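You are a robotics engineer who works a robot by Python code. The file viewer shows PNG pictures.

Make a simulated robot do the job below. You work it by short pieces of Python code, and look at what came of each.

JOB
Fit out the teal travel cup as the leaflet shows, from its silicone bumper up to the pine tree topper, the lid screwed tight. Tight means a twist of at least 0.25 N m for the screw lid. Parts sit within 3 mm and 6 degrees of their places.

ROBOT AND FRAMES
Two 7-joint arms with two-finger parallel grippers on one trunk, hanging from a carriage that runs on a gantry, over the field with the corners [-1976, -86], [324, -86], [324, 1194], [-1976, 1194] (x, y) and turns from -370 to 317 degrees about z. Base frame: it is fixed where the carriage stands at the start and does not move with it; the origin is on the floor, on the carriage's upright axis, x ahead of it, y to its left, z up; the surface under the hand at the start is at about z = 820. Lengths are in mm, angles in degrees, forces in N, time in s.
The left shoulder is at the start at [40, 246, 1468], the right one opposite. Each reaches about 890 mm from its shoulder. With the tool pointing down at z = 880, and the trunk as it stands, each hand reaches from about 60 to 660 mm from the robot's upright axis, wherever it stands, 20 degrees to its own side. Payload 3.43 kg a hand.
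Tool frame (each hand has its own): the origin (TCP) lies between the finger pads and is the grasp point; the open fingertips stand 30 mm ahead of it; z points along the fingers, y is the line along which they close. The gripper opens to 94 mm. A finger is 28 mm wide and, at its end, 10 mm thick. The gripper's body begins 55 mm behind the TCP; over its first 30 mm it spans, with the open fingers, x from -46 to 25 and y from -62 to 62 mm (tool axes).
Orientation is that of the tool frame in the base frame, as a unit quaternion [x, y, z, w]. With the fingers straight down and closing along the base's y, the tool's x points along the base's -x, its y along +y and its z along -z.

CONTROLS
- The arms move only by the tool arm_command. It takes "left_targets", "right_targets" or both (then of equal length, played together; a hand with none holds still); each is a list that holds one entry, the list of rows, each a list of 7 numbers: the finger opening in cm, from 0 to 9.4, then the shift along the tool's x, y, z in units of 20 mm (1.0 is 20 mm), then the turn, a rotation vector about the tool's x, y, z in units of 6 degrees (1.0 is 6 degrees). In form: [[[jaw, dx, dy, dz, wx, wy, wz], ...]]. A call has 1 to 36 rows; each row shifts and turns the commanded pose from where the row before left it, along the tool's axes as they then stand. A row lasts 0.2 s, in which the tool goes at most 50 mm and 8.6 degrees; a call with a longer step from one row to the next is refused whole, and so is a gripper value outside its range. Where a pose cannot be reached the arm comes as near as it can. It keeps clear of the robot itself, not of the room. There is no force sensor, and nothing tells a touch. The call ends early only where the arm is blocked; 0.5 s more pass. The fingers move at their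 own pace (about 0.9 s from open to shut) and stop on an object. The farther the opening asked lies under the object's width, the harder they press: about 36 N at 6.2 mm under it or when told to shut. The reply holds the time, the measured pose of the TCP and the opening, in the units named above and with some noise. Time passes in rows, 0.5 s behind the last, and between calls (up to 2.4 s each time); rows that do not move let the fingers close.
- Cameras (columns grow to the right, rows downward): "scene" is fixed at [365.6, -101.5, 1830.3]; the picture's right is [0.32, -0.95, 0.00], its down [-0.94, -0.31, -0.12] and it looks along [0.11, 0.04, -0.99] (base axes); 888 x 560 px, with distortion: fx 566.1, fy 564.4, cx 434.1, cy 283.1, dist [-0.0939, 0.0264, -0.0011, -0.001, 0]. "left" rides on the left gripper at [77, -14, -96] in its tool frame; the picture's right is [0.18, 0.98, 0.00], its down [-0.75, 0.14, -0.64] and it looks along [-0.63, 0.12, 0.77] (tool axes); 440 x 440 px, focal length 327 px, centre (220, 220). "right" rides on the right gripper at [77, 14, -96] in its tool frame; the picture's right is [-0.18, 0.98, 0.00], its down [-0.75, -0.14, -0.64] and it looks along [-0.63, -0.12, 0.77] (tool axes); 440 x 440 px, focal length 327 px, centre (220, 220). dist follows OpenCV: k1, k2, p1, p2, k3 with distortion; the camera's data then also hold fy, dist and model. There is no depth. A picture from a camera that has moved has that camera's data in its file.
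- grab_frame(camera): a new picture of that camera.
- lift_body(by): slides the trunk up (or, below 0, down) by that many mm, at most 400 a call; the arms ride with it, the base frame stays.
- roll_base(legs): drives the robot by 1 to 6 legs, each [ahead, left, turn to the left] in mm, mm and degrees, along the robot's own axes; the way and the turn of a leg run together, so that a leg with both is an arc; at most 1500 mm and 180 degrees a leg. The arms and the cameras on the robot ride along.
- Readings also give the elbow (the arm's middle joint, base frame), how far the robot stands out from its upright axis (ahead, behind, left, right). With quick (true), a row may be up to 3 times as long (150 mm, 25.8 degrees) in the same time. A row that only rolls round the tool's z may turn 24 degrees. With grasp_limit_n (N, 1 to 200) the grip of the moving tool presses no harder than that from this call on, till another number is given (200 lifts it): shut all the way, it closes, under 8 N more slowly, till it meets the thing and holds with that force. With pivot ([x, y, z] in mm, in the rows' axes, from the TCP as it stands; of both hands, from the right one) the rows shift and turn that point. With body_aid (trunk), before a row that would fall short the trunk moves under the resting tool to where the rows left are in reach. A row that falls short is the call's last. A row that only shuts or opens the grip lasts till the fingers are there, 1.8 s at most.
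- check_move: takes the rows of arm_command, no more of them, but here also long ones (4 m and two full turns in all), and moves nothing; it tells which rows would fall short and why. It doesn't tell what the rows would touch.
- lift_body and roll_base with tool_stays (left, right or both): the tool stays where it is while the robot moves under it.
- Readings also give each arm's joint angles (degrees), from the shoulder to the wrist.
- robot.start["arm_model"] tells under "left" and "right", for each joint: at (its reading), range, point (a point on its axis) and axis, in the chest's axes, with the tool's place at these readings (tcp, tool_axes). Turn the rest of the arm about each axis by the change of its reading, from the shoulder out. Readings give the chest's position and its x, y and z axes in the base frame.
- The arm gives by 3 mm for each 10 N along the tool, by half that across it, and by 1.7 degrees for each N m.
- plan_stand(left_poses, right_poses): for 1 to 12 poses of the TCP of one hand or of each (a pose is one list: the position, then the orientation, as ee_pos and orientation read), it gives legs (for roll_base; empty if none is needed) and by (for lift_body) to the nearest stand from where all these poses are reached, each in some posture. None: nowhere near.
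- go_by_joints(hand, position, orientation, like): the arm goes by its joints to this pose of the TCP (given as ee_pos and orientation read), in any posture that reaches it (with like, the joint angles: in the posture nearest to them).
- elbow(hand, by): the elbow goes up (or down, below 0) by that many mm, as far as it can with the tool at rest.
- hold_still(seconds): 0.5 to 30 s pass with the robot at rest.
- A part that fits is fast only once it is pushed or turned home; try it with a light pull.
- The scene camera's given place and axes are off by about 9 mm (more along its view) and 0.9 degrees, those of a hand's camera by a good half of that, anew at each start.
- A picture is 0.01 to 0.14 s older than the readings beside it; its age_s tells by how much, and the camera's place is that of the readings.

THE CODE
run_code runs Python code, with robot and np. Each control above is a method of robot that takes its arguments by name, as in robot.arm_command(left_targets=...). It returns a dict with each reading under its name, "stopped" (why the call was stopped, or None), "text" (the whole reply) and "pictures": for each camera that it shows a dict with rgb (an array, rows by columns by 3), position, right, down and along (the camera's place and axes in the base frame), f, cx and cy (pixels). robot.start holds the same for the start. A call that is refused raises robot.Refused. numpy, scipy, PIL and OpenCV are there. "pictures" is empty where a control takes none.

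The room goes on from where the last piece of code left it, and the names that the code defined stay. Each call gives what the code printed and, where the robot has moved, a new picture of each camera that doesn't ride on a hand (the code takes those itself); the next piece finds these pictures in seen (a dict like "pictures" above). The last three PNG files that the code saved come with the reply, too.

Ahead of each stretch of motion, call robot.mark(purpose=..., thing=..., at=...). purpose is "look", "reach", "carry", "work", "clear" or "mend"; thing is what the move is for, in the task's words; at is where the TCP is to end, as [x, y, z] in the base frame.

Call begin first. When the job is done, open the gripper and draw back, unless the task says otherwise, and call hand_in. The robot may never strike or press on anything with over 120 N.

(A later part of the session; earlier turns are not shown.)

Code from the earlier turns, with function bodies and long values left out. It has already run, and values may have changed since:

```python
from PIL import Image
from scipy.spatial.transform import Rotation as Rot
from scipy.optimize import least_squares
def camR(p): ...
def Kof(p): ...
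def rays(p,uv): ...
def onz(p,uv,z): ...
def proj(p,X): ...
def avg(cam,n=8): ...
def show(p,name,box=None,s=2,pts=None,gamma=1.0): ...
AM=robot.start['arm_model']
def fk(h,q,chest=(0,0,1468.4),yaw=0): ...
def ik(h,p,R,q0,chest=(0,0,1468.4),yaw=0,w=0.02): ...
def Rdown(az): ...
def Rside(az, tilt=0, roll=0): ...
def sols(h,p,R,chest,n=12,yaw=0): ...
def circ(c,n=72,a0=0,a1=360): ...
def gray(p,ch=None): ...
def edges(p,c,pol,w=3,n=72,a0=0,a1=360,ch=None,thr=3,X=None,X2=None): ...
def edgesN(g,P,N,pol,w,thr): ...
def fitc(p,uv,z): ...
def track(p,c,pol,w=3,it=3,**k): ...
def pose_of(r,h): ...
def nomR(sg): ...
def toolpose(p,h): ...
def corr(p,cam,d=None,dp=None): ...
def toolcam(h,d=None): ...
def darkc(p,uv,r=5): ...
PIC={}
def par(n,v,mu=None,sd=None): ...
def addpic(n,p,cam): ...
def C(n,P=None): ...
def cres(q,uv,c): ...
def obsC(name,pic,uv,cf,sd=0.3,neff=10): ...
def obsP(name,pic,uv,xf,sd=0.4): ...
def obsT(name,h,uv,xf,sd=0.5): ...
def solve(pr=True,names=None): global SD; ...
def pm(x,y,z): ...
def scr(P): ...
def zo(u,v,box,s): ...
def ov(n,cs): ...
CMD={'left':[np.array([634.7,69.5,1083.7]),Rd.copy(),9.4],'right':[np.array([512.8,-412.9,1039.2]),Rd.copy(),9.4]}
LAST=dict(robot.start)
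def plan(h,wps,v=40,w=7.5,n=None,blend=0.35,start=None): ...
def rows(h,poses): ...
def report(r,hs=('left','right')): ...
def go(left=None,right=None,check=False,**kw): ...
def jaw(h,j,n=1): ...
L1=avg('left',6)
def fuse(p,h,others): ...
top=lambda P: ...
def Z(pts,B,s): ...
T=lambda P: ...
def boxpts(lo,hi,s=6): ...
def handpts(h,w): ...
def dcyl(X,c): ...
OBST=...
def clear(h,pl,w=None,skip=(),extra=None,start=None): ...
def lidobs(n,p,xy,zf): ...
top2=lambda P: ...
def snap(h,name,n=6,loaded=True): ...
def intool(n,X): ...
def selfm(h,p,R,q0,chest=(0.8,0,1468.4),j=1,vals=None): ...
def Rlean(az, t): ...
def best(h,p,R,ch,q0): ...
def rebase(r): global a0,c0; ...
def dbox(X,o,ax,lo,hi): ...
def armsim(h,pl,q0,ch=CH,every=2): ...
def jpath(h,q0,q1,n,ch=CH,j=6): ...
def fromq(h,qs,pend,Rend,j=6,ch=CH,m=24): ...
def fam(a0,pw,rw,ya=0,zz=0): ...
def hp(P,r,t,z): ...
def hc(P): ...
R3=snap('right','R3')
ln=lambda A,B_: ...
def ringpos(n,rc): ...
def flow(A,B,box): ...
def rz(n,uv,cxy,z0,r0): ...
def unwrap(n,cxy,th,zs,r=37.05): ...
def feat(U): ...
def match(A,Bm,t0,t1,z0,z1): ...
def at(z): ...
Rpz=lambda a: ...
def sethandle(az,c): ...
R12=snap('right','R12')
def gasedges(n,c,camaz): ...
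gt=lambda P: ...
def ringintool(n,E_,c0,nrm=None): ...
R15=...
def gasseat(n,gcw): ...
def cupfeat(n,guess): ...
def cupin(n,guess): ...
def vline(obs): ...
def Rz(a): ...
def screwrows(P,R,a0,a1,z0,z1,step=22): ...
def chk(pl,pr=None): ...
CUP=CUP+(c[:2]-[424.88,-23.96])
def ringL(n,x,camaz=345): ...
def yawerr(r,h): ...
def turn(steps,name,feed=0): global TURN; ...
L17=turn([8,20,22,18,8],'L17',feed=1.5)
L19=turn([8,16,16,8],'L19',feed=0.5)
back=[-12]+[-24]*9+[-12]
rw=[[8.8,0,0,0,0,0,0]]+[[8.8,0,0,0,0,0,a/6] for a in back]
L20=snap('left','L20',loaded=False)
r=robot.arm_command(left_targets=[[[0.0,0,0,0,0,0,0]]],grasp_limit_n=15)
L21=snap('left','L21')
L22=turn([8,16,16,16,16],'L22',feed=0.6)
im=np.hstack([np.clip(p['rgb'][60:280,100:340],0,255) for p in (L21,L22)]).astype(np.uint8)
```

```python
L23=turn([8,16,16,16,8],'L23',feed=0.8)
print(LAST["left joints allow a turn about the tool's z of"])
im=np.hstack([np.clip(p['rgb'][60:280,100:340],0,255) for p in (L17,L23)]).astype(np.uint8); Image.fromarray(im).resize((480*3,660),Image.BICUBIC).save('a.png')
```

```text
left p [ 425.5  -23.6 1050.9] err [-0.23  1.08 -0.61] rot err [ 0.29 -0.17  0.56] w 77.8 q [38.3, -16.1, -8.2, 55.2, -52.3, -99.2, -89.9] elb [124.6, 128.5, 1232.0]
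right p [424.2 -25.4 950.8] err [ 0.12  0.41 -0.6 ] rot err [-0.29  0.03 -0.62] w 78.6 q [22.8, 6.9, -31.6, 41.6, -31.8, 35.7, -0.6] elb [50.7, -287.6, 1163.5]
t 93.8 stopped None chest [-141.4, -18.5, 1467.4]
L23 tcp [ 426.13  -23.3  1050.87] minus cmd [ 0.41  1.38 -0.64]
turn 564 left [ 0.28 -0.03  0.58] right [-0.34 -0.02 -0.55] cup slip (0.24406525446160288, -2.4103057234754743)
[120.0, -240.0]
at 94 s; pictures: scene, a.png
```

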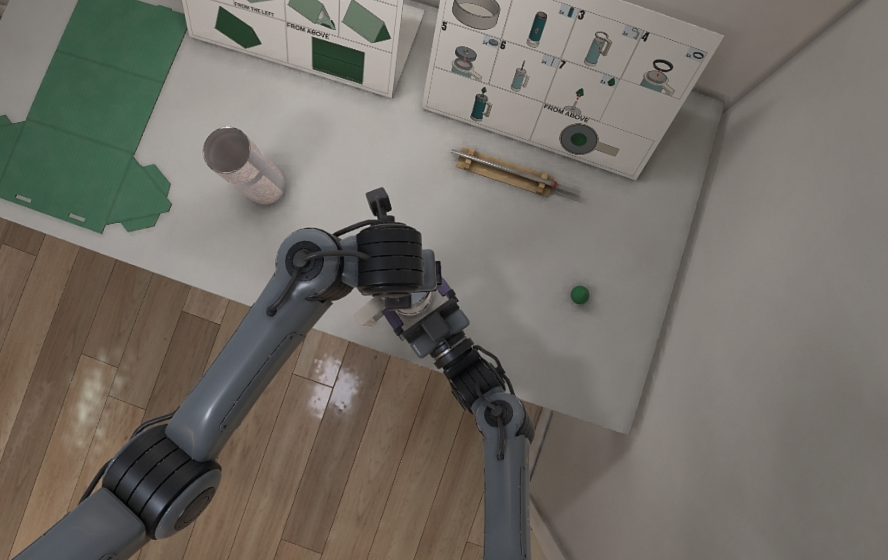

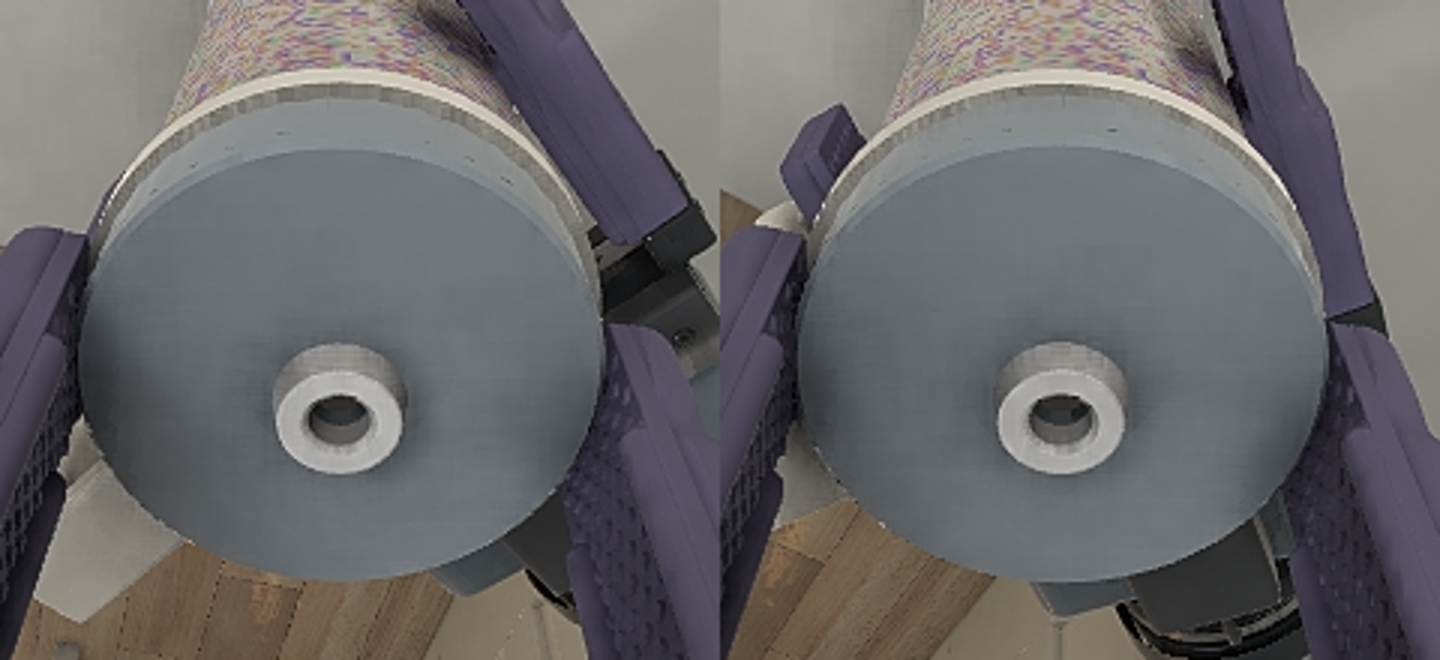

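```python
L24=turn([3,3],'L24',feed=0)
im=np.hstack([np.clip(p['rgb'][60:280,100:340],0,255) for p in (L23,L24)]).astype(np.uint8); Image.fromarray(im).resize((480*3,660),Image.BICUBIC).save('a.png')
```

```text
left p [ 425.8  -24.1 1050.9] err [ 0.07  0.58 -0.61] rot err [0.36 0.07 0.87] w 77.4 q [39.2, -16.1, -8.0, 53.8, -54.7, -98.9, -93.3] elb [126.4, 130.7, 1232.8]
right p [424.3 -25.6 950.9] err [ 0.22  0.21 -0.5 ] rot err [-0.29  0.03 -0.62] w 78.6 q [22.9, 6.9, -31.6, 41.5, -31.9, 35.7, -0.6] elb [50.7, -287.6, 1163.5]
t 94.6 stopped None chest [-141.5, -18.4, 1467.4]
L24 tcp [ 426.55  -24.38 1050.62] minus cmd [ 0.83  0.3  -0.89]
turn 570 left [0.4  0.04 0.8 ] right [-0.24  0.01 -0.6 ] cup slip (0.22811567320898973, -2.403538079683841)
at 95 s; pictures: scene, a.png
```

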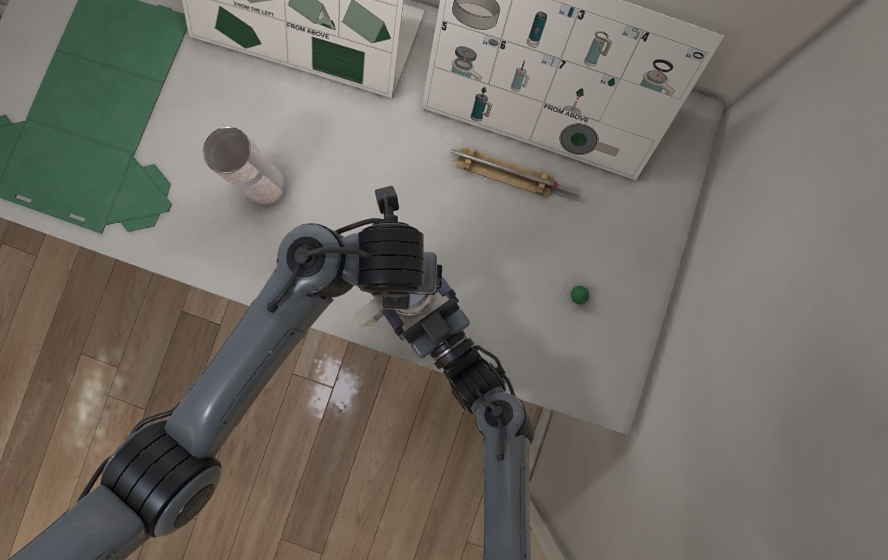

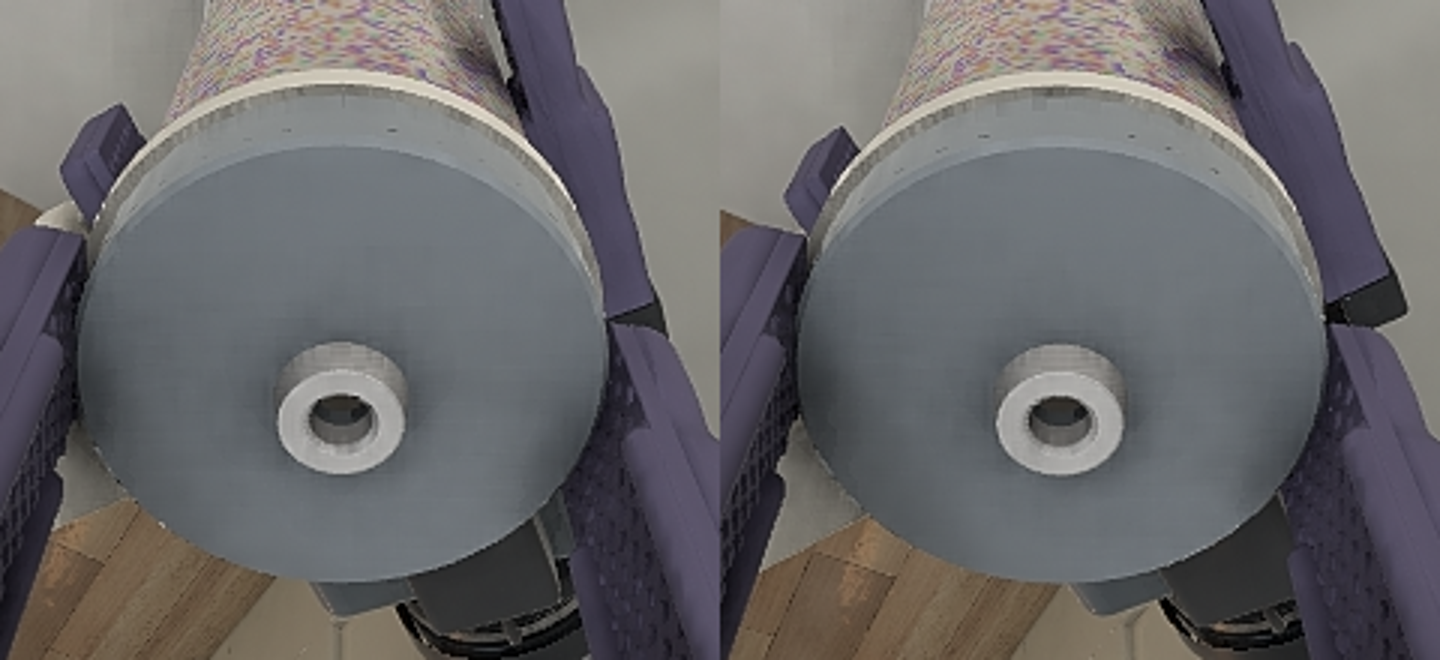

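```python
S=avg('scene',10); addpic('S_straw',S,'scene')
print(list(PIC.keys()))
show(S,'a.png',(430,120,610,220),8)
for n in PIC:
    if PIC[n][1]!='scene':
        uv=proj(C(n),[(692,-13,850),(692,-208,850),(692,-257,850)]); c=C(n)
        d=(np.array([692,-130,850])-c['position'])@np.array(c['along'])
        if d>0 and ((uv>0)&(uv<440)).all(1).any(): print(n,uv.round().tolist(),round(d),np.round(c['position']))
```

```text
['S0', 'L0', 'R0', 'L1', 'S1', 'L2', 'L3', 'L4', 'S4', 'L5', 'L6', 'L7', 'L8', 'S8', 'L9', 'R1', 'L10', 'S10', 'R2', 'R3', 'S11', 'R4', 'S12', 'R5', 'S13', 'R6', 'S14', 'R7', 'S15', 'R8', 'S16', 'R9', 'S17', 'R10', 'S18', 'R11', 'S19', 'R12', 'S20', 'R13', 'R14', 'R15', 'S21', 'R16', 'R17', 'R18', 'S22', 'R19', 'S23', 'R20', 'L11', 'S24', 'R21', 'L12', 'S25', 'L13', 'L14', 'L15', 'L16', 'L17', 'L18', 'L19', 'L20', 'L21', 'L22', 'L23', 'L24', 'S_straw']
L0 [[127.0, 105.0], [-81.0, 67.0], [-139.0, 56.0]] 321 [ 551.   55. 1184.]
R0 [[643.0, 174.0], [436.0, 202.0], [388.0, 208.0]] 342 [ 442. -397. 1131.]
L1 [[83.0, 157.0], [-140.0, 121.0], [-202.0, 112.0]] 305 [ 512.   87. 1136.]
L2 [[78.0, 236.0], [-112.0, 212.0], [-164.0, 205.0]] 357 [ 413.   96. 1123.]
L3 [[67.0, 265.0], [-144.0, 240.0], [-202.0, 233.0]] 325 [ 413.   93. 1081.]
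L4 [[187.0, 287.0], [33.0, 270.0], [-9.0, 265.0]] 423 [ 340.  -37. 1128.]
L5 [[185.0, 313.0], [17.0, 296.0], [-29.0, 291.0]] 389 [ 343.  -38. 1085.]
L6 [[185.0, 309.0], [20.0, 292.0], [-24.0, 287.0]] 395 [ 342.  -37. 1093.]
L7 [[185.0, 313.0], [18.0, 295.0], [-27.0, 290.0]] 390 [ 342.  -37. 1086.]
R1 [[566.0, 184.0], [369.0, 210.0], [324.0, 216.0]] 351 [ 441. -328. 1133.]
R2 [[141.0, -270.0], [226.0, -3.0], [242.0, 45.0]] 315 [ 334. -260. 1065.]
R3 [[140.0, 73.0], [287.0, 71.0], [338.0, 70.0]] 362 [ 366. -329.  959.]
R4 [[143.0, 73.0], [292.0, 69.0], [343.0, 68.0]] 360 [ 365. -327.  956.]
R12 [[712.0, 175.0], [336.0, 239.0], [260.0, 252.0]] 195 [ 514. -240.  979.]
R13 [[822.0, 239.0], [359.0, 301.0], [269.0, 313.0]] 164 [ 516. -241.  935.]
R14 [[826.0, 238.0], [361.0, 301.0], [272.0, 313.0]] 164 [ 516. -242.  935.]
R15 [[188.0, 231.0], [42.0, 217.0], [3.0, 213.0]] 447 [ 336.  -35. 1149.]
R16 [[189.0, 235.0], [39.0, 222.0], [-1.0, 218.0]] 438 [ 339.  -39. 1141.]
R17 [[191.0, 235.0], [43.0, 221.0], [3.0, 217.0]] 440 [ 339.  -40. 1141.]
L16 [[519.0, 65.0], [423.0, 230.0], [407.0, 257.0]] 363 [ 425.   59. 1156.]
L20 [[266.0, 268.0], [133.0, 287.0], [102.0, 291.0]] 468 [ 344.   -5. 1153.]
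L21 [[266.0, 268.0], [133.0, 287.0], [102.0, 291.0]] 468 [ 344.   -3. 1154.]
L22 [[509.0, 88.0], [409.0, 243.0], [392.0, 268.0]] 371 [ 421.   60. 1153.]
at 95 s; pictures: a.png
```

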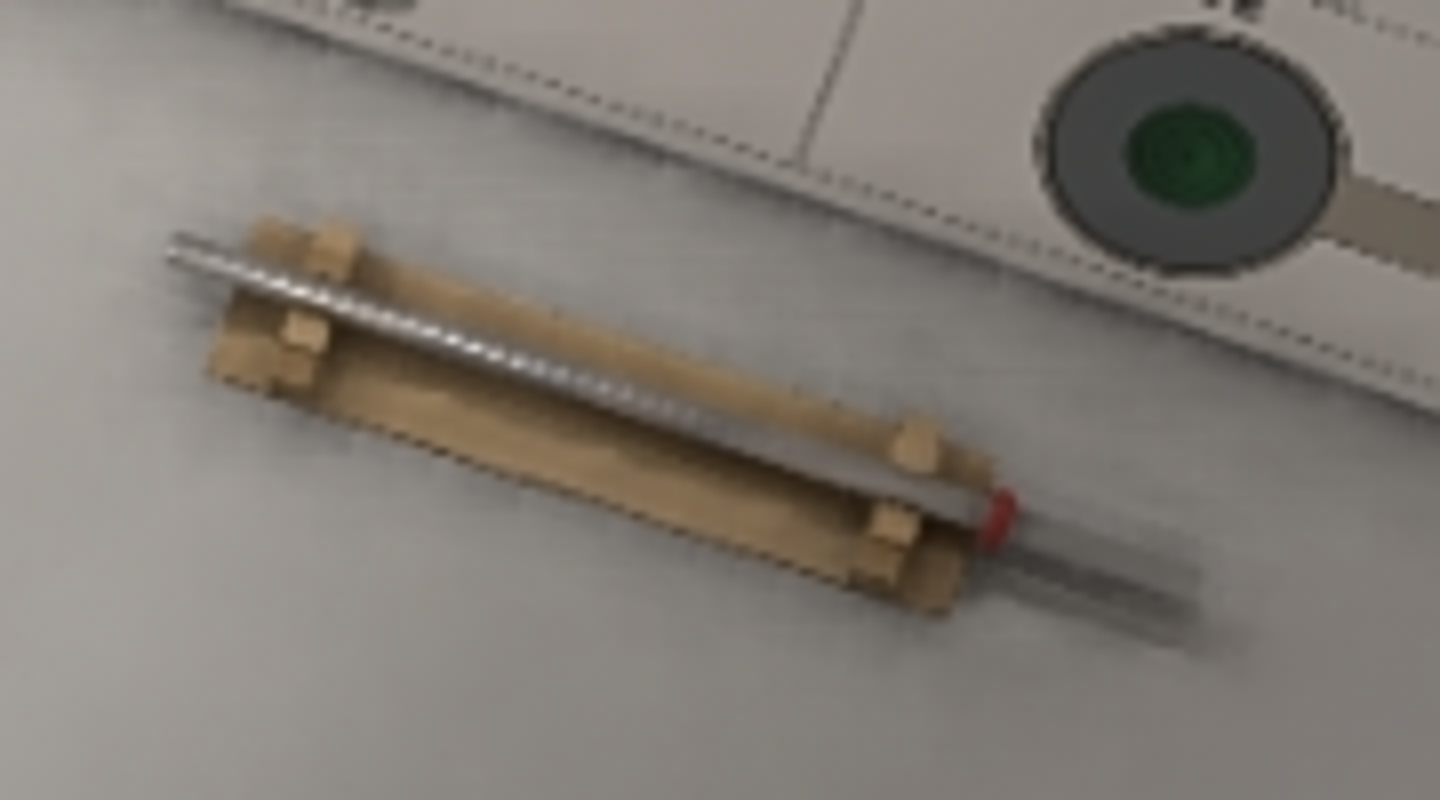

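```python
show(R3,'a.png',(120,30,360,130),6)
show(R12,'b.png',(220,180,440,310),6)
show(R15,'c.png',(0,180,220,280),6)
```

```text
at 95 s; pictures: a.png, b.png, c.png
```

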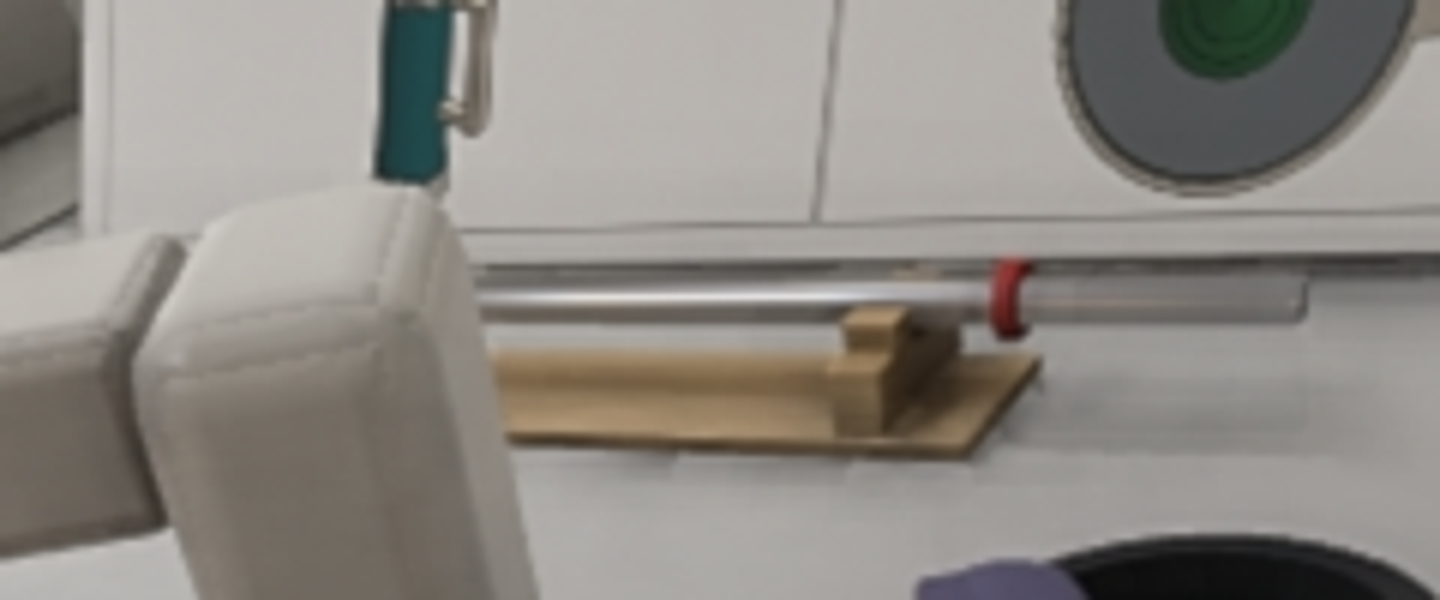

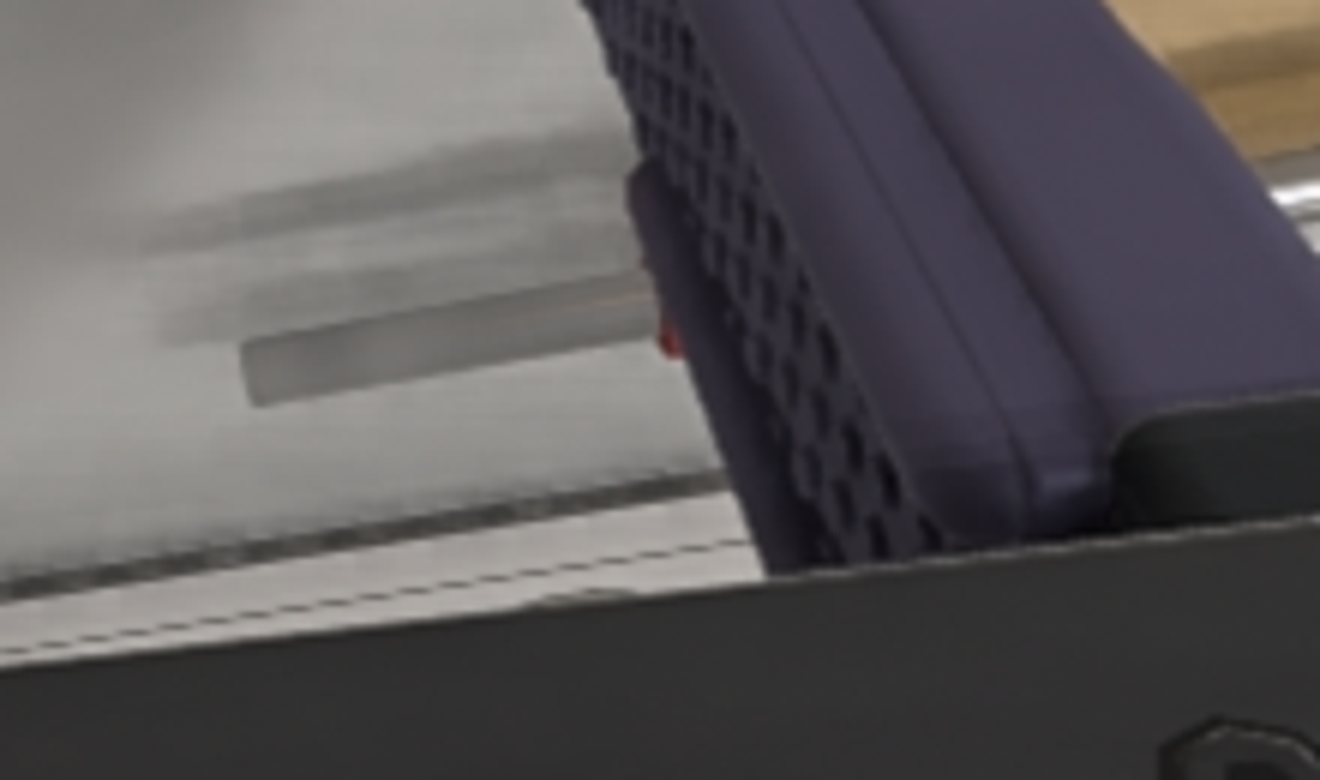

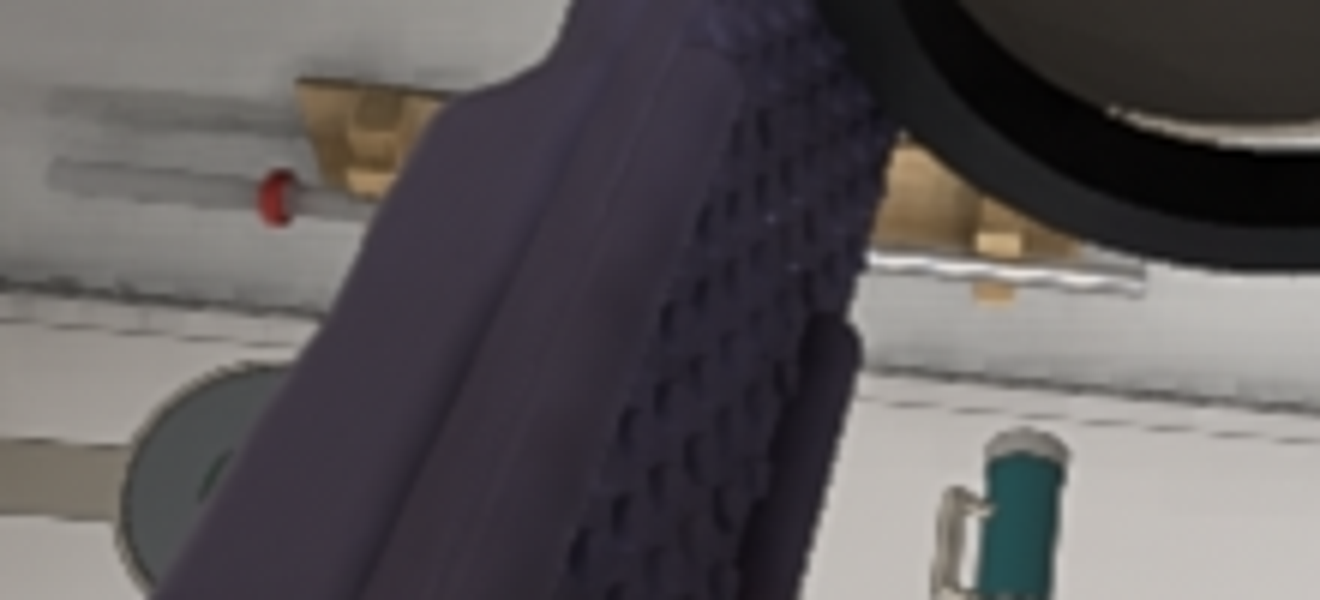

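```python
def tri(obs):
    A=np.zeros((3,3));b=np.zeros(3)
    def res(X): return np.concatenate([proj(C(n),X)[0]-np.array(uv) for n,uv in obs])
    for n,uv in obs:
        c=C(n); d=rays(c,uv)[0]; M=np.eye(3)-np.outer(d,d); A+=M; b+=M@np.array(c['position'])
    s=least_squares(res,np.linalg.solve(A,b)); return s.x,s.fun
Bs=(430,120);B3=(120,30);B12=(220,180);B15=(0,180)
top=tri([('S_straw',zo(1198,583,Bs,8)),('R3',zo(1300,298,B3,6)),('R12',zo(248,374,B12,6)),('R15',zo(52,174,B15,6))])
col=tri([('S_straw',zo(998,517,Bs,8)),('R3',zo(1012,297,B3,6)),('R15',zo(278,197,B15,6))])
tip=tri([('S_straw',zo(172,247,Bs,8)),('R15',zo(1142,279,B15,6)),('L20',zo(1222-720,612,(100,60),3))])
for x in (top,col,tip): print(x)
print(np.linalg.norm(top[0]-tip[0]),np.linalg.norm(col[0]-tip[0]))
post=tri([('S_straw',zo(895,521,Bs,8)),('R3',zo(874,317,B3,6)),('R15',zo(372,183,B15,6))]); print('near post top',post)
post2=tri([('S_straw',zo(307,331,Bs,8)),('R15',zo(999,243,B15,6))]); print('near post top tip side',post2)
print('far post',onz(C('S_straw'),[zo(917,440,Bs,8),zo(337,243,Bs,8)],post[0][2]))
print('plate',onz(C('S_straw'),Z([(208,372),(950,616),(998,462),(258,214)],Bs,8),822))
show(L1,'a.png',(0,100,200,220),6); show(L20,'b.png',(100,240,300,300),6)
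```

```text
(array([ 694.64, -255.38,  840.01]), array([-0.02,  0.55,  0.24,  0.72,  0.58,  0.42, -0.49,  0.2 ]))
(array([ 694.79, -207.33,  840.68]), array([-0.12,  0.12, -0.12,  0.35, -0.26,  0.58]))
(array([694.93, -10.93, 838.67]), array([-0.05, -0.06,  0.1 ,  0.21, -0.2 , -0.19]))
244.4530947722904 196.40655675129352
near post top (array([ 686.4 , -185.56,  840.59]), array([-0.08,  0.06, -0.07,  0.21, -0.16,  0.34]))
near post top tip side (array([685.8 , -45.9 , 839.43]), array([-0.2 , -0.09, -0.16, -0.04]))
far post [[ 706.18 -184.76  840.59]
 [ 707.22  -46.28  840.59]]
plate [[ 674.74  -26.98  822.  ]
 [ 675.35 -206.06  822.  ]
 [ 713.73 -205.73  822.  ]
 [ 714.32  -25.92  822.  ]]
at 95 s; pictures: a.png, b.png
```

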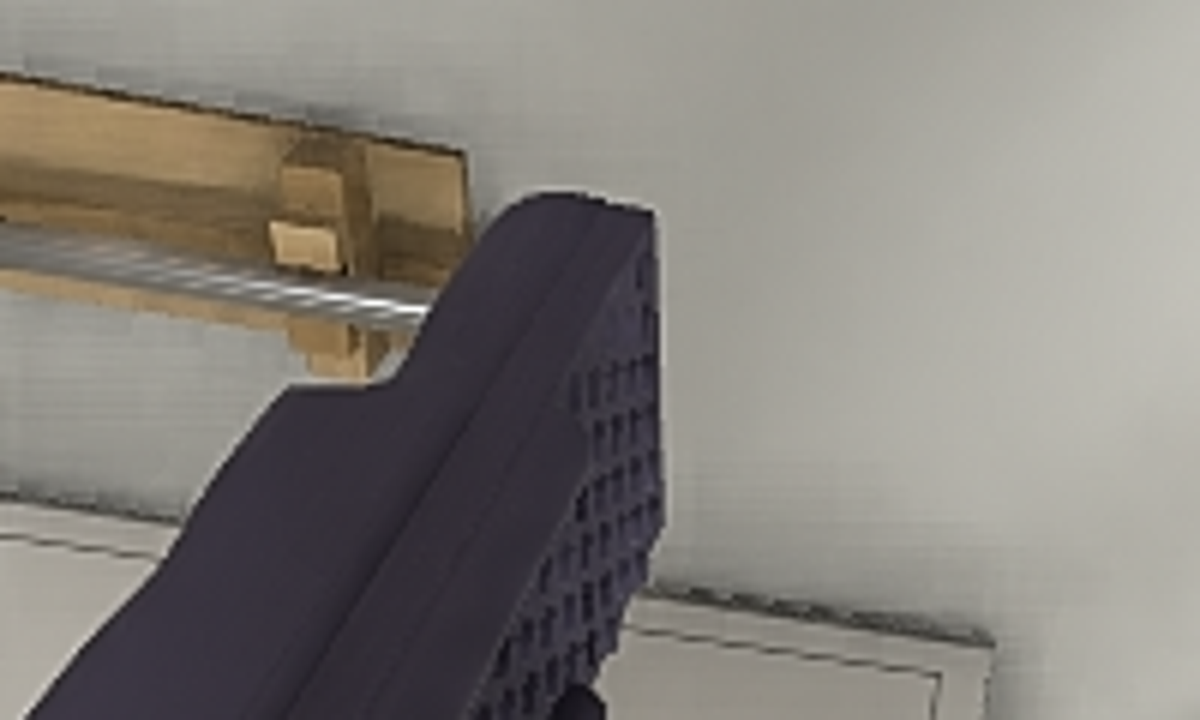

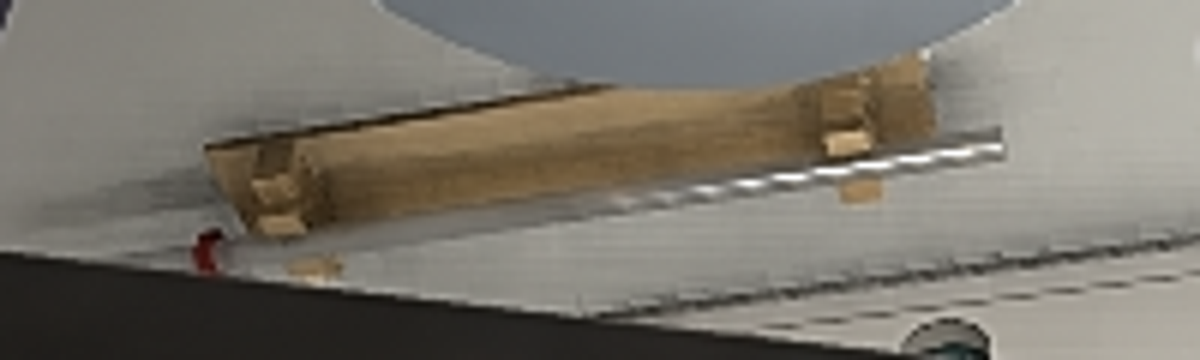

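```python
import time
def bestm(h,p,R,ch,seeds):
    rg=np.array(AM[h]['range'],float); out=[]
    for q0 in seeds:
        q,el,e=best(h,np.array(p,float),R,ch,np.array(q0,float)); m=np.minimum(q-rg[:,0],rg[:,1]-q)
        out.append((e>1,-m.min(),e,q,el))
    out.sort(key=lambda a:(a[0],a[2] if a[0] else a[1])); return out[0]
CUPc=np.array([426,-24.])
def strawpick(t,case,zs=21.5,yg=-229.5):
    R=Rside(90,90-t,0 if case=='A' else 180); return np.array([694.8,yg,839.6])-R[:,2]*zs,R
def strawins(t,case,a,zg,zs=21.5):
    R=Rside(a,t,180 if case=='A' else 0); return np.array([*CUPc,zg])-R[:,2]*zs,R
for c in 'AB':
    p,R=strawpick(30,c); p2,R2_=strawins(30,c,0,1270); print(c,p,R.T@[0,1,0],R2_.T@[0,0,-1])
seeds=[[20,15,0,60,0,-40,0],[20,15,0,60,40,-90,100],[20,15,0,60,-40,-90,-100],[20,40,-60,80,0,40,-100]]
t0=time.time()
for ch in [(60,0,1468),(60,0,1350),(0,0,1300),(120,50,1400),(180,50,1468),(60,50,1250)]:
    print('stand',ch)
    for c in 'AB':
        o=bestm('right',*strawpick(30,c),ch,seeds); print('  pick',c,o[1:])
    for a in (0,30,60,90):
        o=bestm('right',*strawins(30,'A',a,1270),ch,seeds[:2]);o2=bestm('right',*strawins(30,'A',a,1064),ch,seeds[:2]); print('  ins',a,o[1:],o2[1:])
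print(time.time()-t0)
```

```text
A [ 694.8  -240.25  858.22] [ 0.87 -0.    0.5 ] [0.87 0.   0.5 ]
B [ 694.8  -240.25  858.22] [-0.87 -0.    0.5 ] [-0.87  0.    0.5 ]
stand (60, 0, 1468)
  pick A (np.float64(-8.0), np.float64(35.3), array([ 48.,   3.,  39.,  10.,   0., -61.,  63.]), array([ 368., -284., 1262.]))
  pick B (np.float64(-8.0), np.float64(35.3), array([  48.,    3.,   39.,   10.,    0.,  -61., -117.]), array([ 368., -284., 1262.]))
  ins 0 (np.float64(-0.0), np.float64(12.1), array([  61.,   26.,  -92.,  144.,   -0., -115.,   92.]), array([ 377., -368., 1313.])) (np.float64(-24.0), np.float64(0.0), array([-24.,   1., -53., 118.,  60., -22., -24.]), array([ -19., -226., 1150.]))
  ins 30 (np.float64(-0.0), np.float64(37.5), array([  1.,  -6., -19., 144., -84., -85.,  74.]), array([ 137., -201., 1133.])) (np.float64(-17.0), np.float64(0.0), array([  4.,  39., -71., 127.,  37., -40.,  14.]), array([ 127., -436., 1187.]))
  ins 60 (np.float64(-0.0), np.float64(8.2), array([ 18.,  26., -13., 144., -84., -29.,  84.]), array([ 224., -386., 1184.])) (np.float64(-21.0), np.float64(0.0), array([ -6.,  39., -33., 123., -30., -23.,  30.]), array([  96., -444., 1191.]))
  ins 90 (np.float64(-13.0), np.float64(0.0), array([ 56.,  57., -59., 131., -46.,  10.,  69.]), array([ 279., -517., 1366.])) (np.float64(-34.0), np.float64(0.0), array([ 33.,  50., -65., 110., -38.,   7.,  36.]), array([ 244., -486., 1274.]))
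stand (60, 0, 1350)
  pick A (np.float64(-24.0), np.float64(0.0), array([ 48.,   3.,  34.,  26., -34., -81.,  99.]), array([ 368., -283., 1144.]))
  pick B (np.float64(-23.0), np.float64(0.0), array([ 48.,   4.,  33.,  25., -35., -81., -80.]), array([ 369., -286., 1146.]))
  ins 0 (np.float64(-0.0), np.float64(54.0), array([  52.,   19.,  -66.,  144.,   -0., -115.,   67.]), array([ 366., -329., 1155.])) (np.float64(-10.0), np.float64(0.0), array([-26., -13., -58., 134.,  69., -24., -53.]), array([ -29., -146., 1052.]))
  ins 30 (np.float64(-0.0), np.float64(49.5), array([  83.,   23.,  -94.,  144.,   84., -115.,    4.]), array([ 420., -352., 1306.])) (np.float64(-1.0), np.float64(0.0), array([  4.,  33., -67., 143.,  48., -58.,  -7.]), array([ 133., -406., 1052.]))
  ins 60 (np.float64(-0.0), np.float64(19.6), array([ 57.,  36., -26., 144., -84., -11., 116.]), array([ 351., -436., 1220.])) (np.float64(-5.0), np.float64(0.0), array([  4.,  41., -27., 139., -48., -31.,  56.]), array([ 147., -456., 1086.]))
  ins 90 (np.float64(-11.0), np.float64(0.0), array([ 77.,  58., -60., 133., -48.,  19.,  88.]), array([ 300., -520., 1320.])) (np.float64(-19.0), np.float64(0.0), array([ 44.,  55., -62., 125., -43.,   7.,  54.]), array([ 261., -508., 1205.]))
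stand (0, 0, 1300)
  pick A (np.float64(-8.0), np.float64(10.2), array([ 63.,   4.,  34.,  10.,   0., -77.,  72.]), array([ 351., -288., 1168.]))
  pick B (np.float64(-8.0), np.float64(10.3), array([  63.,    4.,   34.,   10.,    0.,  -77., -108.]), array([ 351., -288., 1168.]))
  ins 0 (np.float64(-0.0), np.float64(35.6), array([  49.,   14.,  -52.,  141.,   -0., -115.,   53.]), array([ 306., -304., 1096.])) (np.float64(-8.0), np.float64(0.0), array([  54.,   28.,  -84.,  135.,  -12., -107.,   97.]), array([ 295., -377., 1117.]))
  ins 30 (np.float64(-0.0), np.float64(1.6), array([  46.,   12.,  -48.,  144.,   45., -115.,   -6.]), array([ 298., -295., 1083.])) (np.float64(-3.0), np.float64(0.0), array([ 31.,  42., -56., 141., -27., -68.,  76.]), array([ 196., -452., 1079.]))
  ins 60 (np.float64(-7.0), np.float64(0.0), array([ 95.,  55., -68., 137., -51.,  -5., 118.]), array([ 254., -509., 1330.])) (np.float64(-10.0), np.float64(0.0), array([ 32.,  48., -42., 134., -47., -25.,  73.]), array([ 186., -485., 1107.]))
  ins 90 (np.float64(-24.0), np.float64(0.0), array([ 93.,  54., -72., 120., -45.,  28.,  88.]), array([ 261., -504., 1323.])) (np.float64(-26.0), np.float64(0.0), array([ 62.,  53., -70., 118., -43.,  15.,  61.]), array([ 244., -500., 1202.]))
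stand (120, 50, 1400)
  pick A (np.float64(-29.0), np.float64(0.0), array([ 39.,   7.,  37.,  31., -48., -80., 105.]), array([ 391., -257., 1158.]))
  pick B (np.float64(-28.0), np.float64(0.0), array([  64.,   25., -106.,   30.,  -48.,   39.,   14.]), array([ 443., -314., 1252.]))
  ins 0 (np.float64(-0.0), np.float64(105.4), array([  56.,   26.,  -82.,  144.,   -1., -115.,   83.]), array([ 427., -315., 1225.])) (np.float64(-5.0), np.float64(0.0), array([-36.,   5., -57., 139.,  63., -19., -37.]), array([ -27., -202., 1116.]))
  ins 30 (np.float64(-0.0), np.float64(119.2), array([  83.,   24., -104.,  144.,   84., -115.,   11.]), array([ 479., -304., 1353.])) (np.float64(-0.0), np.float64(2.8), array([  42.,   44., -128.,  144.,   84.,  -42.,    5.]), array([ 322., -412., 1193.]))
  ins 60 (np.float64(-0.0), np.float64(70.3), array([ 31.,  41.,  -7., 144., -84.,   3.,  95.]), array([ 321., -414., 1194.])) (np.float64(-3.0), np.float64(0.0), array([-26.,  38.,  -8., 141., -46., -23.,  36.]), array([  71., -400., 1143.]))
  ins 90 (np.float64(-0.0), np.float64(1.6), array([ 30.,  42.,  -4., 144., -84.,  17.,  79.]), array([ 312., -420., 1194.])) (np.float64(-15.0), np.float64(0.0), array([ 17.,  62., -44., 129., -44.,   7.,  41.]), array([ 234., -485., 1237.]))
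stand (180, 50, 1468)
  pick A (np.float64(-30.0), np.float64(0.0), array([ 30.,   7.,  36.,  33., -49., -73., 102.]), array([ 409., -254., 1191.]))
  pick B (np.float64(-32.0), np.float64(0.0), array([ 53.,  29., -94.,  34., -48.,  29.,   7.]), array([ 468., -332., 1279.]))
  ins 0 (np.float64(-0.0), np.float64(115.2), array([  69.,   22., -113.,  144.,   -0., -115.,  112.]), array([ 519., -294., 1338.])) (np.float64(-15.0), np.float64(0.0), array([-40.,  15., -60., 129.,  62.,  -9., -19.]), array([  17., -260., 1203.]))
  ins 30 (np.float64(-0.0), np.float64(114.0), array([-12.,  20., -95., 144.,  84.,  -6., -43.]), array([ 148., -283., 1147.])) (np.float64(-7.0), np.float64(0.0), array([-16.,  49., -76., 137.,  51., -23.,  -0.]), array([ 161., -432., 1230.]))
  ins 60 (np.float64(-0.0), np.float64(94.9), array([-10.,  24.,  12., 144., -84.,   0.,  58.]), array([ 198., -341., 1161.])) (np.float64(-8.0), np.float64(0.0), array([  0.,  68., -70., 136.,   9., -15.,  25.]), array([ 231., -499., 1312.]))
  ins 90 (np.float64(-0.0), np.float64(31.7), array([  9.,  40.,  -1., 144., -84.,  15.,  62.]), array([ 292., -414., 1217.])) (np.float64(-17.0), np.float64(0.0), array([ -1.,  60., -41., 127., -41.,   3.,  26.]), array([ 240., -479., 1280.]))
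stand (60, 50, 1250)
  pick A (np.float64(-22.0), np.float64(0.0), array([  86.,   30., -125.,   46.,  -42.,   48., -146.]), array([ 405., -342., 1213.]))
  pick B (np.float64(-27.0), np.float64(0.0), array([  82.,   28., -112.,   38.,  -57.,   44.,   20.]), array([ 408., -328., 1193.]))
  ins 0 (np.float64(-0.0), np.float64(90.9), array([  48.,   11.,  -42.,  144.,   -0., -115.,   44.]), array([ 366., -239., 1043.])) (np.float64(-0.0), np.float64(35.4), array([  10.,    4.,  -35.,  144.,  -72., -115.,   97.]), array([ 183., -204.,  920.]))
  ins 30 (np.float64(-0.0), np.float64(80.1), array([  32.,  -19.,  -21.,  144.,   -0., -115.,   -4.]), array([292., -76., 996.])) (np.float64(-0.0), np.float64(66.0), array([ 45.,  37., -45., 144., -84., -56., 129.]), array([ 315., -382., 1063.]))
  ins 60 (np.float64(-0.0), np.float64(2.3), array([ 73.,  46., -19., 144., -84.,   7., 126.]), array([ 340., -434., 1209.])) (np.float64(-0.0), np.float64(16.9), array([ 15.,  32.,  -2., 144., -84., -16.,  82.]), array([ 206., -375.,  981.]))
  ins 90 (np.float64(-15.0), np.float64(0.0), array([ 95.,  65., -62., 129., -47.,  36.,  96.]), array([ 264., -493., 1279.])) (np.float64(-12.0), np.float64(0.0), array([ 53.,  66., -54., 132., -47.,  18.,  67.]), array([ 240., -495., 1169.]))
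43.08008074760437
at 95 s; pictures: none, as the robot has not moved
```

```python
t0=time.time()
def fmt(o): return 'm%d e%.0f %s elb%s'%(-o[1],o[2],o[3].astype(int).tolist(),o[4].astype(int).tolist())
seeds=[[20,15,-30,100,0,-60,0],[20,15,-50,120,20,-90,60]]
for ch in [(-60,0,1468),(-60,70,1468),(-60,140,1468),(-110,70,1468),(-110,0,1468)]:
    print('stand',ch)
    for t in (0,15,30):
      for a in (-15,):
        o=bestm('right',*strawins(t,'A',a,1272),ch,seeds);o2=bestm('right',*strawins(t,'A',a,1062),ch,seeds); print('  ins',t,a,fmt(o),'|',fmt(o2))
    for t,a in ((45,-10),(60,-10)):
        R=Rlean(a,t); o=bestm('right',np.array([520.3,-312.2,835])-R[:,2]*21,R,ch,[[30,10,0,30,0,-40,0]]); o2=bestm('right',np.array([426,-24,1100])-R[:,2]*21,R,ch,seeds); print('  top',t,a,fmt(o),'|',fmt(o2))
print(time.time()-t0)
```

```text
stand (-60, 0, 1468)
  ins 0 -15 m10 e0 [-3, -13, -54, 113, 68, -3, -34] elb[-18, -142, 1144] | m13 e0 [-5, -10, -48, 80, 64, 12, 1] elb[-30, -164, 1138]
  ins 15 -15 m1 e0 [-1, -22, -52, 117, 77, -15, -48] elb[-7, -95, 1164] | m14 e0 [-5, -9, -49, 90, 66, -8, -8] elb[-30, -167, 1137]
  ins 30 -15 m0 e3 [58, 20, -79, 123, 0, -115, 87] elb[261, -333, 1297] | m16 e0 [60, 17, -108, 103, -4, -99, 119] elb[263, -317, 1292]
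  top 45 -10 m53 e0 [17, 30, -49, 64, 9, -31, 58] elb[89, -393, 1181] | m20 e0 [41, 23, -77, 112, 0, -95, 86] elb[197, -351, 1228]
  top 60 -10 m48 e0 [15, 25, -55, 56, 29, -17, 55] elb[81, -368, 1167] | m17 e0 [62, 21, -104, 110, -8, -98, 116] elb[264, -340, 1306]
stand (-60, 70, 1468)
  ins 0 -15 m17 e0 [-6, -6, -48, 123, 63, -8, -34] elb[-35, -118, 1133] | m21 e0 [-9, -2, -43, 90, 58, 9, 0] elb[-53, -144, 1131]
  ins 15 -15 m7 e0 [-3, -16, -46, 127, 73, -21, -51] elb[-17, -60, 1148] | m21 e0 [-9, -2, -44, 100, 60, -11, -8] elb[-52, -145, 1131]
  ins 30 -15 m3 e0 [53, 32, -73, 131, -2, -112, 85] elb[228, -328, 1291] | m19 e0 [64, 27, -112, 111, -8, -96, 126] elb[258, -305, 1320]
  top 45 -10 m56 e0 [15, 33, -41, 62, 3, -24, 57] elb[80, -343, 1189] | m24 e0 [36, 34, -72, 119, 1, -91, 82] elb[163, -341, 1234]
  top 60 -10 m52 e0 [14, 29, -48, 54, 23, -10, 56] elb[74, -322, 1175] | m21 e0 [66, 32, -109, 117, -13, -94, 124] elb[254, -329, 1337]
stand (-60, 140, 1468)
  ins 0 -15 m13 e0 [-9, 2, -41, 131, 58, -15, -30] elb[-48, -100, 1129] | m29 e0 [-13, 6, -37, 98, 53, 6, 3] elb[-71, -121, 1132]
  ins 15 -15 m9 e0 [-5, -10, -38, 135, 69, -30, -50] elb[-23, -30, 1136] | m30 e0 [-13, 7, -38, 107, 54, -15, -4] elb[-70, -126, 1132]
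  ins 30 -15 m6 e0 [43, 43, -62, 138, -3, -104, 81] elb[172, -318, 1284] | m26 e0 [-10, 4, -36, 113, 58, -35, -14] elb[-52, -111, 1129]
  top 45 -10 m53 e0 [15, 35, -35, 55, -3, -16, 55] elb[81, -287, 1198] | m21 e0 [31, 43, -72, 123, 36, -84, 49] elb[125, -313, 1240]
  top 60 -10 m46 e0 [14, 32, -41, 48, 17, -2, 55] elb[75, -266, 1183] | m24 e0 [-9, 6, -35, 120, 57, -42, -18] elb[-50, -126, 1130]
stand (-110, 70, 1468)
  ins 0 -15 m17 e0 [2, -6, -45, 116, 63, -13, -29] elb[-34, -121, 1134] | m21 e0 [-1, -2, -43, 83, 59, 5, 4] elb[-54, -141, 1130]
  ins 15 -15 m9 e0 [73, 32, -95, 123, -11, -106, 110] elb[220, -329, 1376] | m22 e0 [-1, -1, -44, 93, 60, -16, -4] elb[-51, -147, 1130]
  ins 30 -15 m10 e0 [52, 30, -69, 124, -1, -105, 80] elb[180, -321, 1289] | m26 e0 [64, 27, -110, 104, 3, -89, 113] elb[210, -303, 1321]
  top 45 -10 m46 e0 [25, 28, -46, 48, 0, -20, 59] elb[82, -317, 1198] | m29 e0 [34, 29, -67, 111, 16, -86, 62] elb[115, -317, 1220]
  top 60 -10 m37 e0 [23, 23, -49, 39, 19, -6, 56] elb[73, -288, 1180] | m28 e0 [67, 31, -108, 111, 0, -87, 111] elb[206, -327, 1339]
stand (-110, 0, 1468)
  ins 0 -15 m10 e0 [6, -13, -51, 106, 68, -8, -29] elb[-17, -145, 1147] | m12 e0 [3, -11, -48, 72, 64, 8, 5] elb[-30, -160, 1141]
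  ins 15 -15 m5 e0 [73, 20, -96, 115, -6, -110, 106] elb[244, -331, 1368] | m14 e0 [4, -9, -50, 83, 66, -13, -3] elb[-27, -169, 1139]
  ins 30 -15 m6 e0 [57, 19, -75, 115, 0, -109, 83] elb[212, -328, 1297] | m23 e0 [60, 17, -106, 96, 4, -92, 110] elb[215, -314, 1296]
  top 45 -10 m48 e0 [26, 25, -53, 52, 5, -27, 62] elb[87, -367, 1192] | m25 e0 [40, 20, -72, 104, 4, -90, 76] elb[150, -336, 1224]
  top 60 -10 m40 e0 [24, 20, -58, 42, 25, -14, 60] elb[79, -338, 1177] | m24 e0 [62, 21, -103, 103, 0, -91, 107] elb[217, -338, 1310]
57.84270787239075
at 95 s; pictures: none, as the robot has not moved
```

```python
def sethandle(c,az):
    global CUP
    CUP=np.array(c,float); O=np.array([*c,1017.7]); A=Rot.from_euler('z',az,degrees=True).as_matrix()
    OBST['handle']=lambda X:np.minimum.reduce([dbox(X,O,A,(75,-10.5,-115),(87,10.5,0)),dbox(X,O,A,(38,-10,-115),(87,10,-104)),dbox(X,O,A,(38,-11,-8),(87,11,0)),dcyl(X,(*O[:2],41.6,1012,1018))])
    OBST['lid']=lambda X:np.minimum(dcyl(X,(*CUP,38.8,1018,1033.5)),dcyl(X,(*CUP,9,1018,1040)))
sethandle((426,-24),150)
OBST['rack']=lambda X:np.minimum.reduce([dbox(X,np.zeros(3),np.eye(3),(675,-206,819),(714,-26,823)),dbox(X,np.zeros(3),np.eye(3),(676,-190,819),(713,-180,841)),dbox(X,np.zeros(3),np.eye(3),(676,-51,819),(713,-41,841))])
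TS=20;ZS=21
pP,RP=strawpick(TS,'A',ZS); print(pP)
ST1=np.array([160,40,1468.4]); ST2=np.array([-120,100,1468.4]); ST0=np.array([-141.5,-18.5,1468.4])
pre=pP+[0,0,0]-RP[:,2]*70+[0,0,15]
preR=pre-(ST1-ST0)
p0,R0_,_=CMD['right']
plR=jaw('right',9.4)+plan('right',[(p0-R0_[:,2]*85,R0_,9.4),(preR,RP,4.0)],start=[p0,R0_,9.4],w=8)
print(len(plR),preR); clear('right',plR)
def armtrack(h,pl,q0,ch,every=2,w=0.05):
    q=np.array(q0,float)
    for i,(p,R,j) in enumerate(pl):
        q,e=ik(h,p,R,q,ch,w=w)
        if i%every==0 or i==len(pl)-1:
            P=fk(h,q,ch)[0]; print(i,q.round(0),'elb',P[3].round(0),'j5',P[4].round(0),'j6',P[5].round(0),round(e,1))
    return q
q=armtrack('right',plR,LAST['right_joint angles'],ST0,3)
pl0,Rl0,_=CMD['left']
obsL=np.array([426,-24,1195])+130*np.array([np.cos(np.radians(80)),np.sin(np.radians(80)),0])
RL=Rdown(70); print('camera az', np.degrees(np.arctan2(*(RL@[77,-14,0])[1::-1])))
obs0=obsL-(ST2-ST0); print(obs0)
plL=jaw('left',9.4)+plan('left',[(pl0+[0,0,30],Rl0,9.4),(obs0,RL,9.4)],start=[pl0,Rl0,9.4],n=len(plR)-1)
clear('left',plL); armtrack('left',plL,LAST['left_joint angles'],ST0,4)
go(left=plL,right=plR,check=True)
```

```text
[ 694.8  -236.68  859.33]
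25 [ 393.3  -319.12  940.11]
{('fing', 'cup'): (2.7, 3), ('fing', 'handle'): (9.2, 1), ('body', 'cup'): (20.7, 0), ('body', 'handle'): (22.0, 0), ('body', 'lid'): (28.2, 0), ('cam', 'table'): (28.8, 2)}
0 [ 24.   7. -32.  40. -32.  37.  -1.] elb [  59. -288. 1169.] j5 [ 279. -232.  998.] j6 [ 315. -181.  951.] 0.0
3 [ 12.  16. -26.  57. -35.  34.   2.] elb [  -8. -343. 1151.] j5 [ 227. -299.  996.] j6 [ 265. -247.  952.] 0.0
6 [  1.  13. -13.  71. -32.  16.  19.] elb [ -66. -333. 1137.] j5 [ 186. -304. 1009.] j6 [ 239. -256.  976.] 0.0
9 [ -5.   9.  -5.  81. -29.  -3.  36.] elb [ -99. -314. 1132.] j5 [ 168. -302. 1033.] j6 [ 231. -261. 1011.] 0.0
12 [ -6.   6.   1.  88. -28. -23.  53.] elb [-104. -298. 1130.] j5 [ 173. -305. 1061.] j6 [ 241. -269. 1048.] 0.0
15 [ -2.   2.   7.  89. -33. -43.  70.] elb [ -81. -282. 1129.] j5 [ 198. -319. 1087.] j6 [ 268. -284. 1083.] 0.0
18 [  7.  -3.  19.  84. -43. -64.  85.] elb [ -32. -256. 1136.] j5 [ 238. -342. 1104.] j6 [ 309. -310. 1108.] 0.0
21 [ 18.  -7.  32.  74. -43. -84.  91.] elb [  30. -240. 1155.] j5 [ 281. -366. 1109.] j6 [ 356. -347. 1120.] 0.0
24 [ 27.  -5.  38.  63. -37. -94.  95.] elb [  72. -256. 1176.] j5 [ 316. -389. 1111.] j6 [ 393. -384. 1119.] 0.0
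camera az 80.30484646876603
[ 427.07  -14.47 1195.  ]
{('fing', 'cup'): (12.3, 1), ('fing', 'handle'): (5.7, 0), ('fing', 'lid'): (7.5, 2)}
0 [ 39. -16.  -8.  54. -55. -98. -94.] elb [ 127.  130. 1236.] j5 [ 400.   50. 1230.] j6 [ 425.  -23. 1242.] 0.0
4 [  39.  -20.   -2.   59.  -55. -107.  -93.] elb [ 121.  112. 1239.] j5 [ 398.   47. 1256.] j6 [ 426.  -23. 1278.] 0.0
8 [  38.  -21.   -1.   63.  -51. -111.  -88.] elb [ 117.  104. 1239.] j5 [ 393.   44. 1273.] j6 [ 426.  -21. 1300.] 0.0
12 [  37.  -22.   -2.   68.  -43. -113.  -84.] elb [ 113.  100. 1237.] j5 [ 386.   40. 1291.] j6 [ 426.  -19. 1322.] 0.0
16 [  36.  -18.  -14.   74.  -13. -114.  -96.] elb [ 112.  117. 1228.] j5 [ 367.   22. 1312.] j6 [ 426.  -18. 1344.] 0.3
20 [  37.  -16.  -19.   76.    0. -114.  -94.] elb [ 118.  126. 1229.] j5 [ 361.   14. 1327.] j6 [ 425.  -15. 1361.] 10.9
24 [  38.  -16.  -19.   78.    0. -114.  -85.] elb [ 121.  126. 1232.] j5 [ 361.   16. 1338.] j6 [ 424.  -13. 1375.] 20.2
25 left hand would fall short: row 20, 21, 22, 23, 24 (row 20: joint 6 at its end (1 is at the shoulder); short by 7.0 mm and 3.0 degrees; another posture of the arm reaches the last pose; with body_aid the robot looks for a place from which the rows are in reach)
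at 95 s; pictures: scene
```

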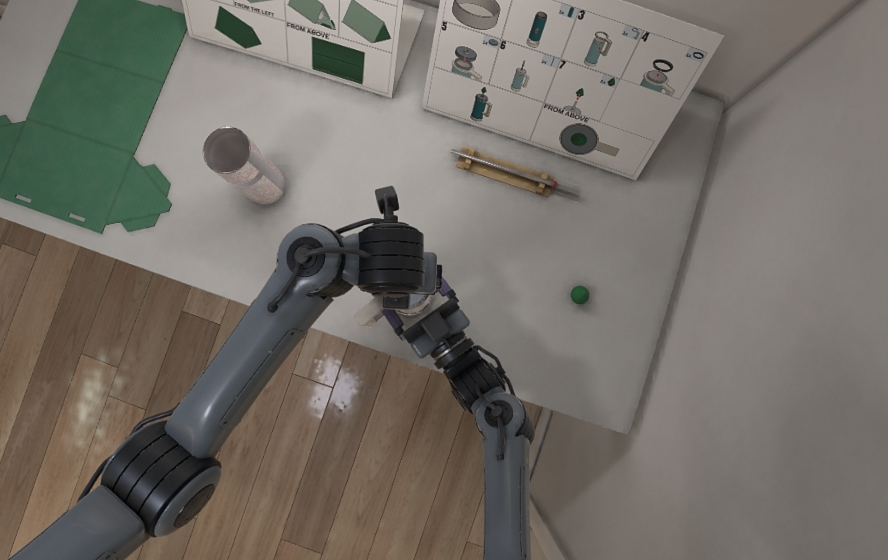

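```python
from scipy.spatial import cKDTree
AI=-10
def allpts(h,p,R,w): return np.vstack(list(handpts(h,w).values()))@R.T+p
sweep=np.vstack([allpts('right',*strawins(TS,'A',AI,z),8) for z in np.arange(1060,1300,20)]+[np.c_[np.full(40,426),np.full(40,-24),np.linspace(1040,1320,40)]])
tree_=cKDTree(sweep)
tc=toolcam('left'); G=np.array([426,-24,1039.5])
res=[]
for lean in (10,18,26):
  for laz in (-35,0,30):
    for caz in (40,55,70,85,100):
      Rl=Rot.from_rotvec(np.radians(lean)*np.array([np.sin(np.radians(laz)),-np.cos(np.radians(laz)),0])).as_matrix()@Rdown(caz)
      for v in (150,200,250):
       for u in (180,220,260):
        d=Rl@rays(tc,[(u,v)])[0]
        for dist in (230,260,290):
          cam=G-d*dist; p=cam-Rl@np.array(tc['position'])
          X=allpts('left',p,Rl,94); c=tree_.query(X)[0].min(); c2=min(OBST['lid'](X).min(),OBST['handle'](X).min())
          pitch=np.degrees(np.arcsin(-d[2])); az=np.degrees(np.arctan2(-d[1],-d[0]))
          if c>38 and c2>45 and pitch>45 and 55<az<115: res.append((round(pitch),round(az),dist,lean,laz,caz,u,v,round(c),round(c2),p.round(0),Rl))
res.sort(key=lambda a:-a[0]+a[2]/15)
for a in res[:16]:
    q,e=ik('left',a[10],a[11],LAST['left_joint angles'],ST2,w=0.05); print(a[:11],q.round(0),round(e,1))
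```

```text
(46, 60, 290, 18, -35, 40, 180, 250, 39, 109, array([ 499.,   68., 1149.])) [ 40. -17.  -8.  67. -45. -93. -79.] 0.0
at 95 s; pictures: none, as the robot has not moved
```

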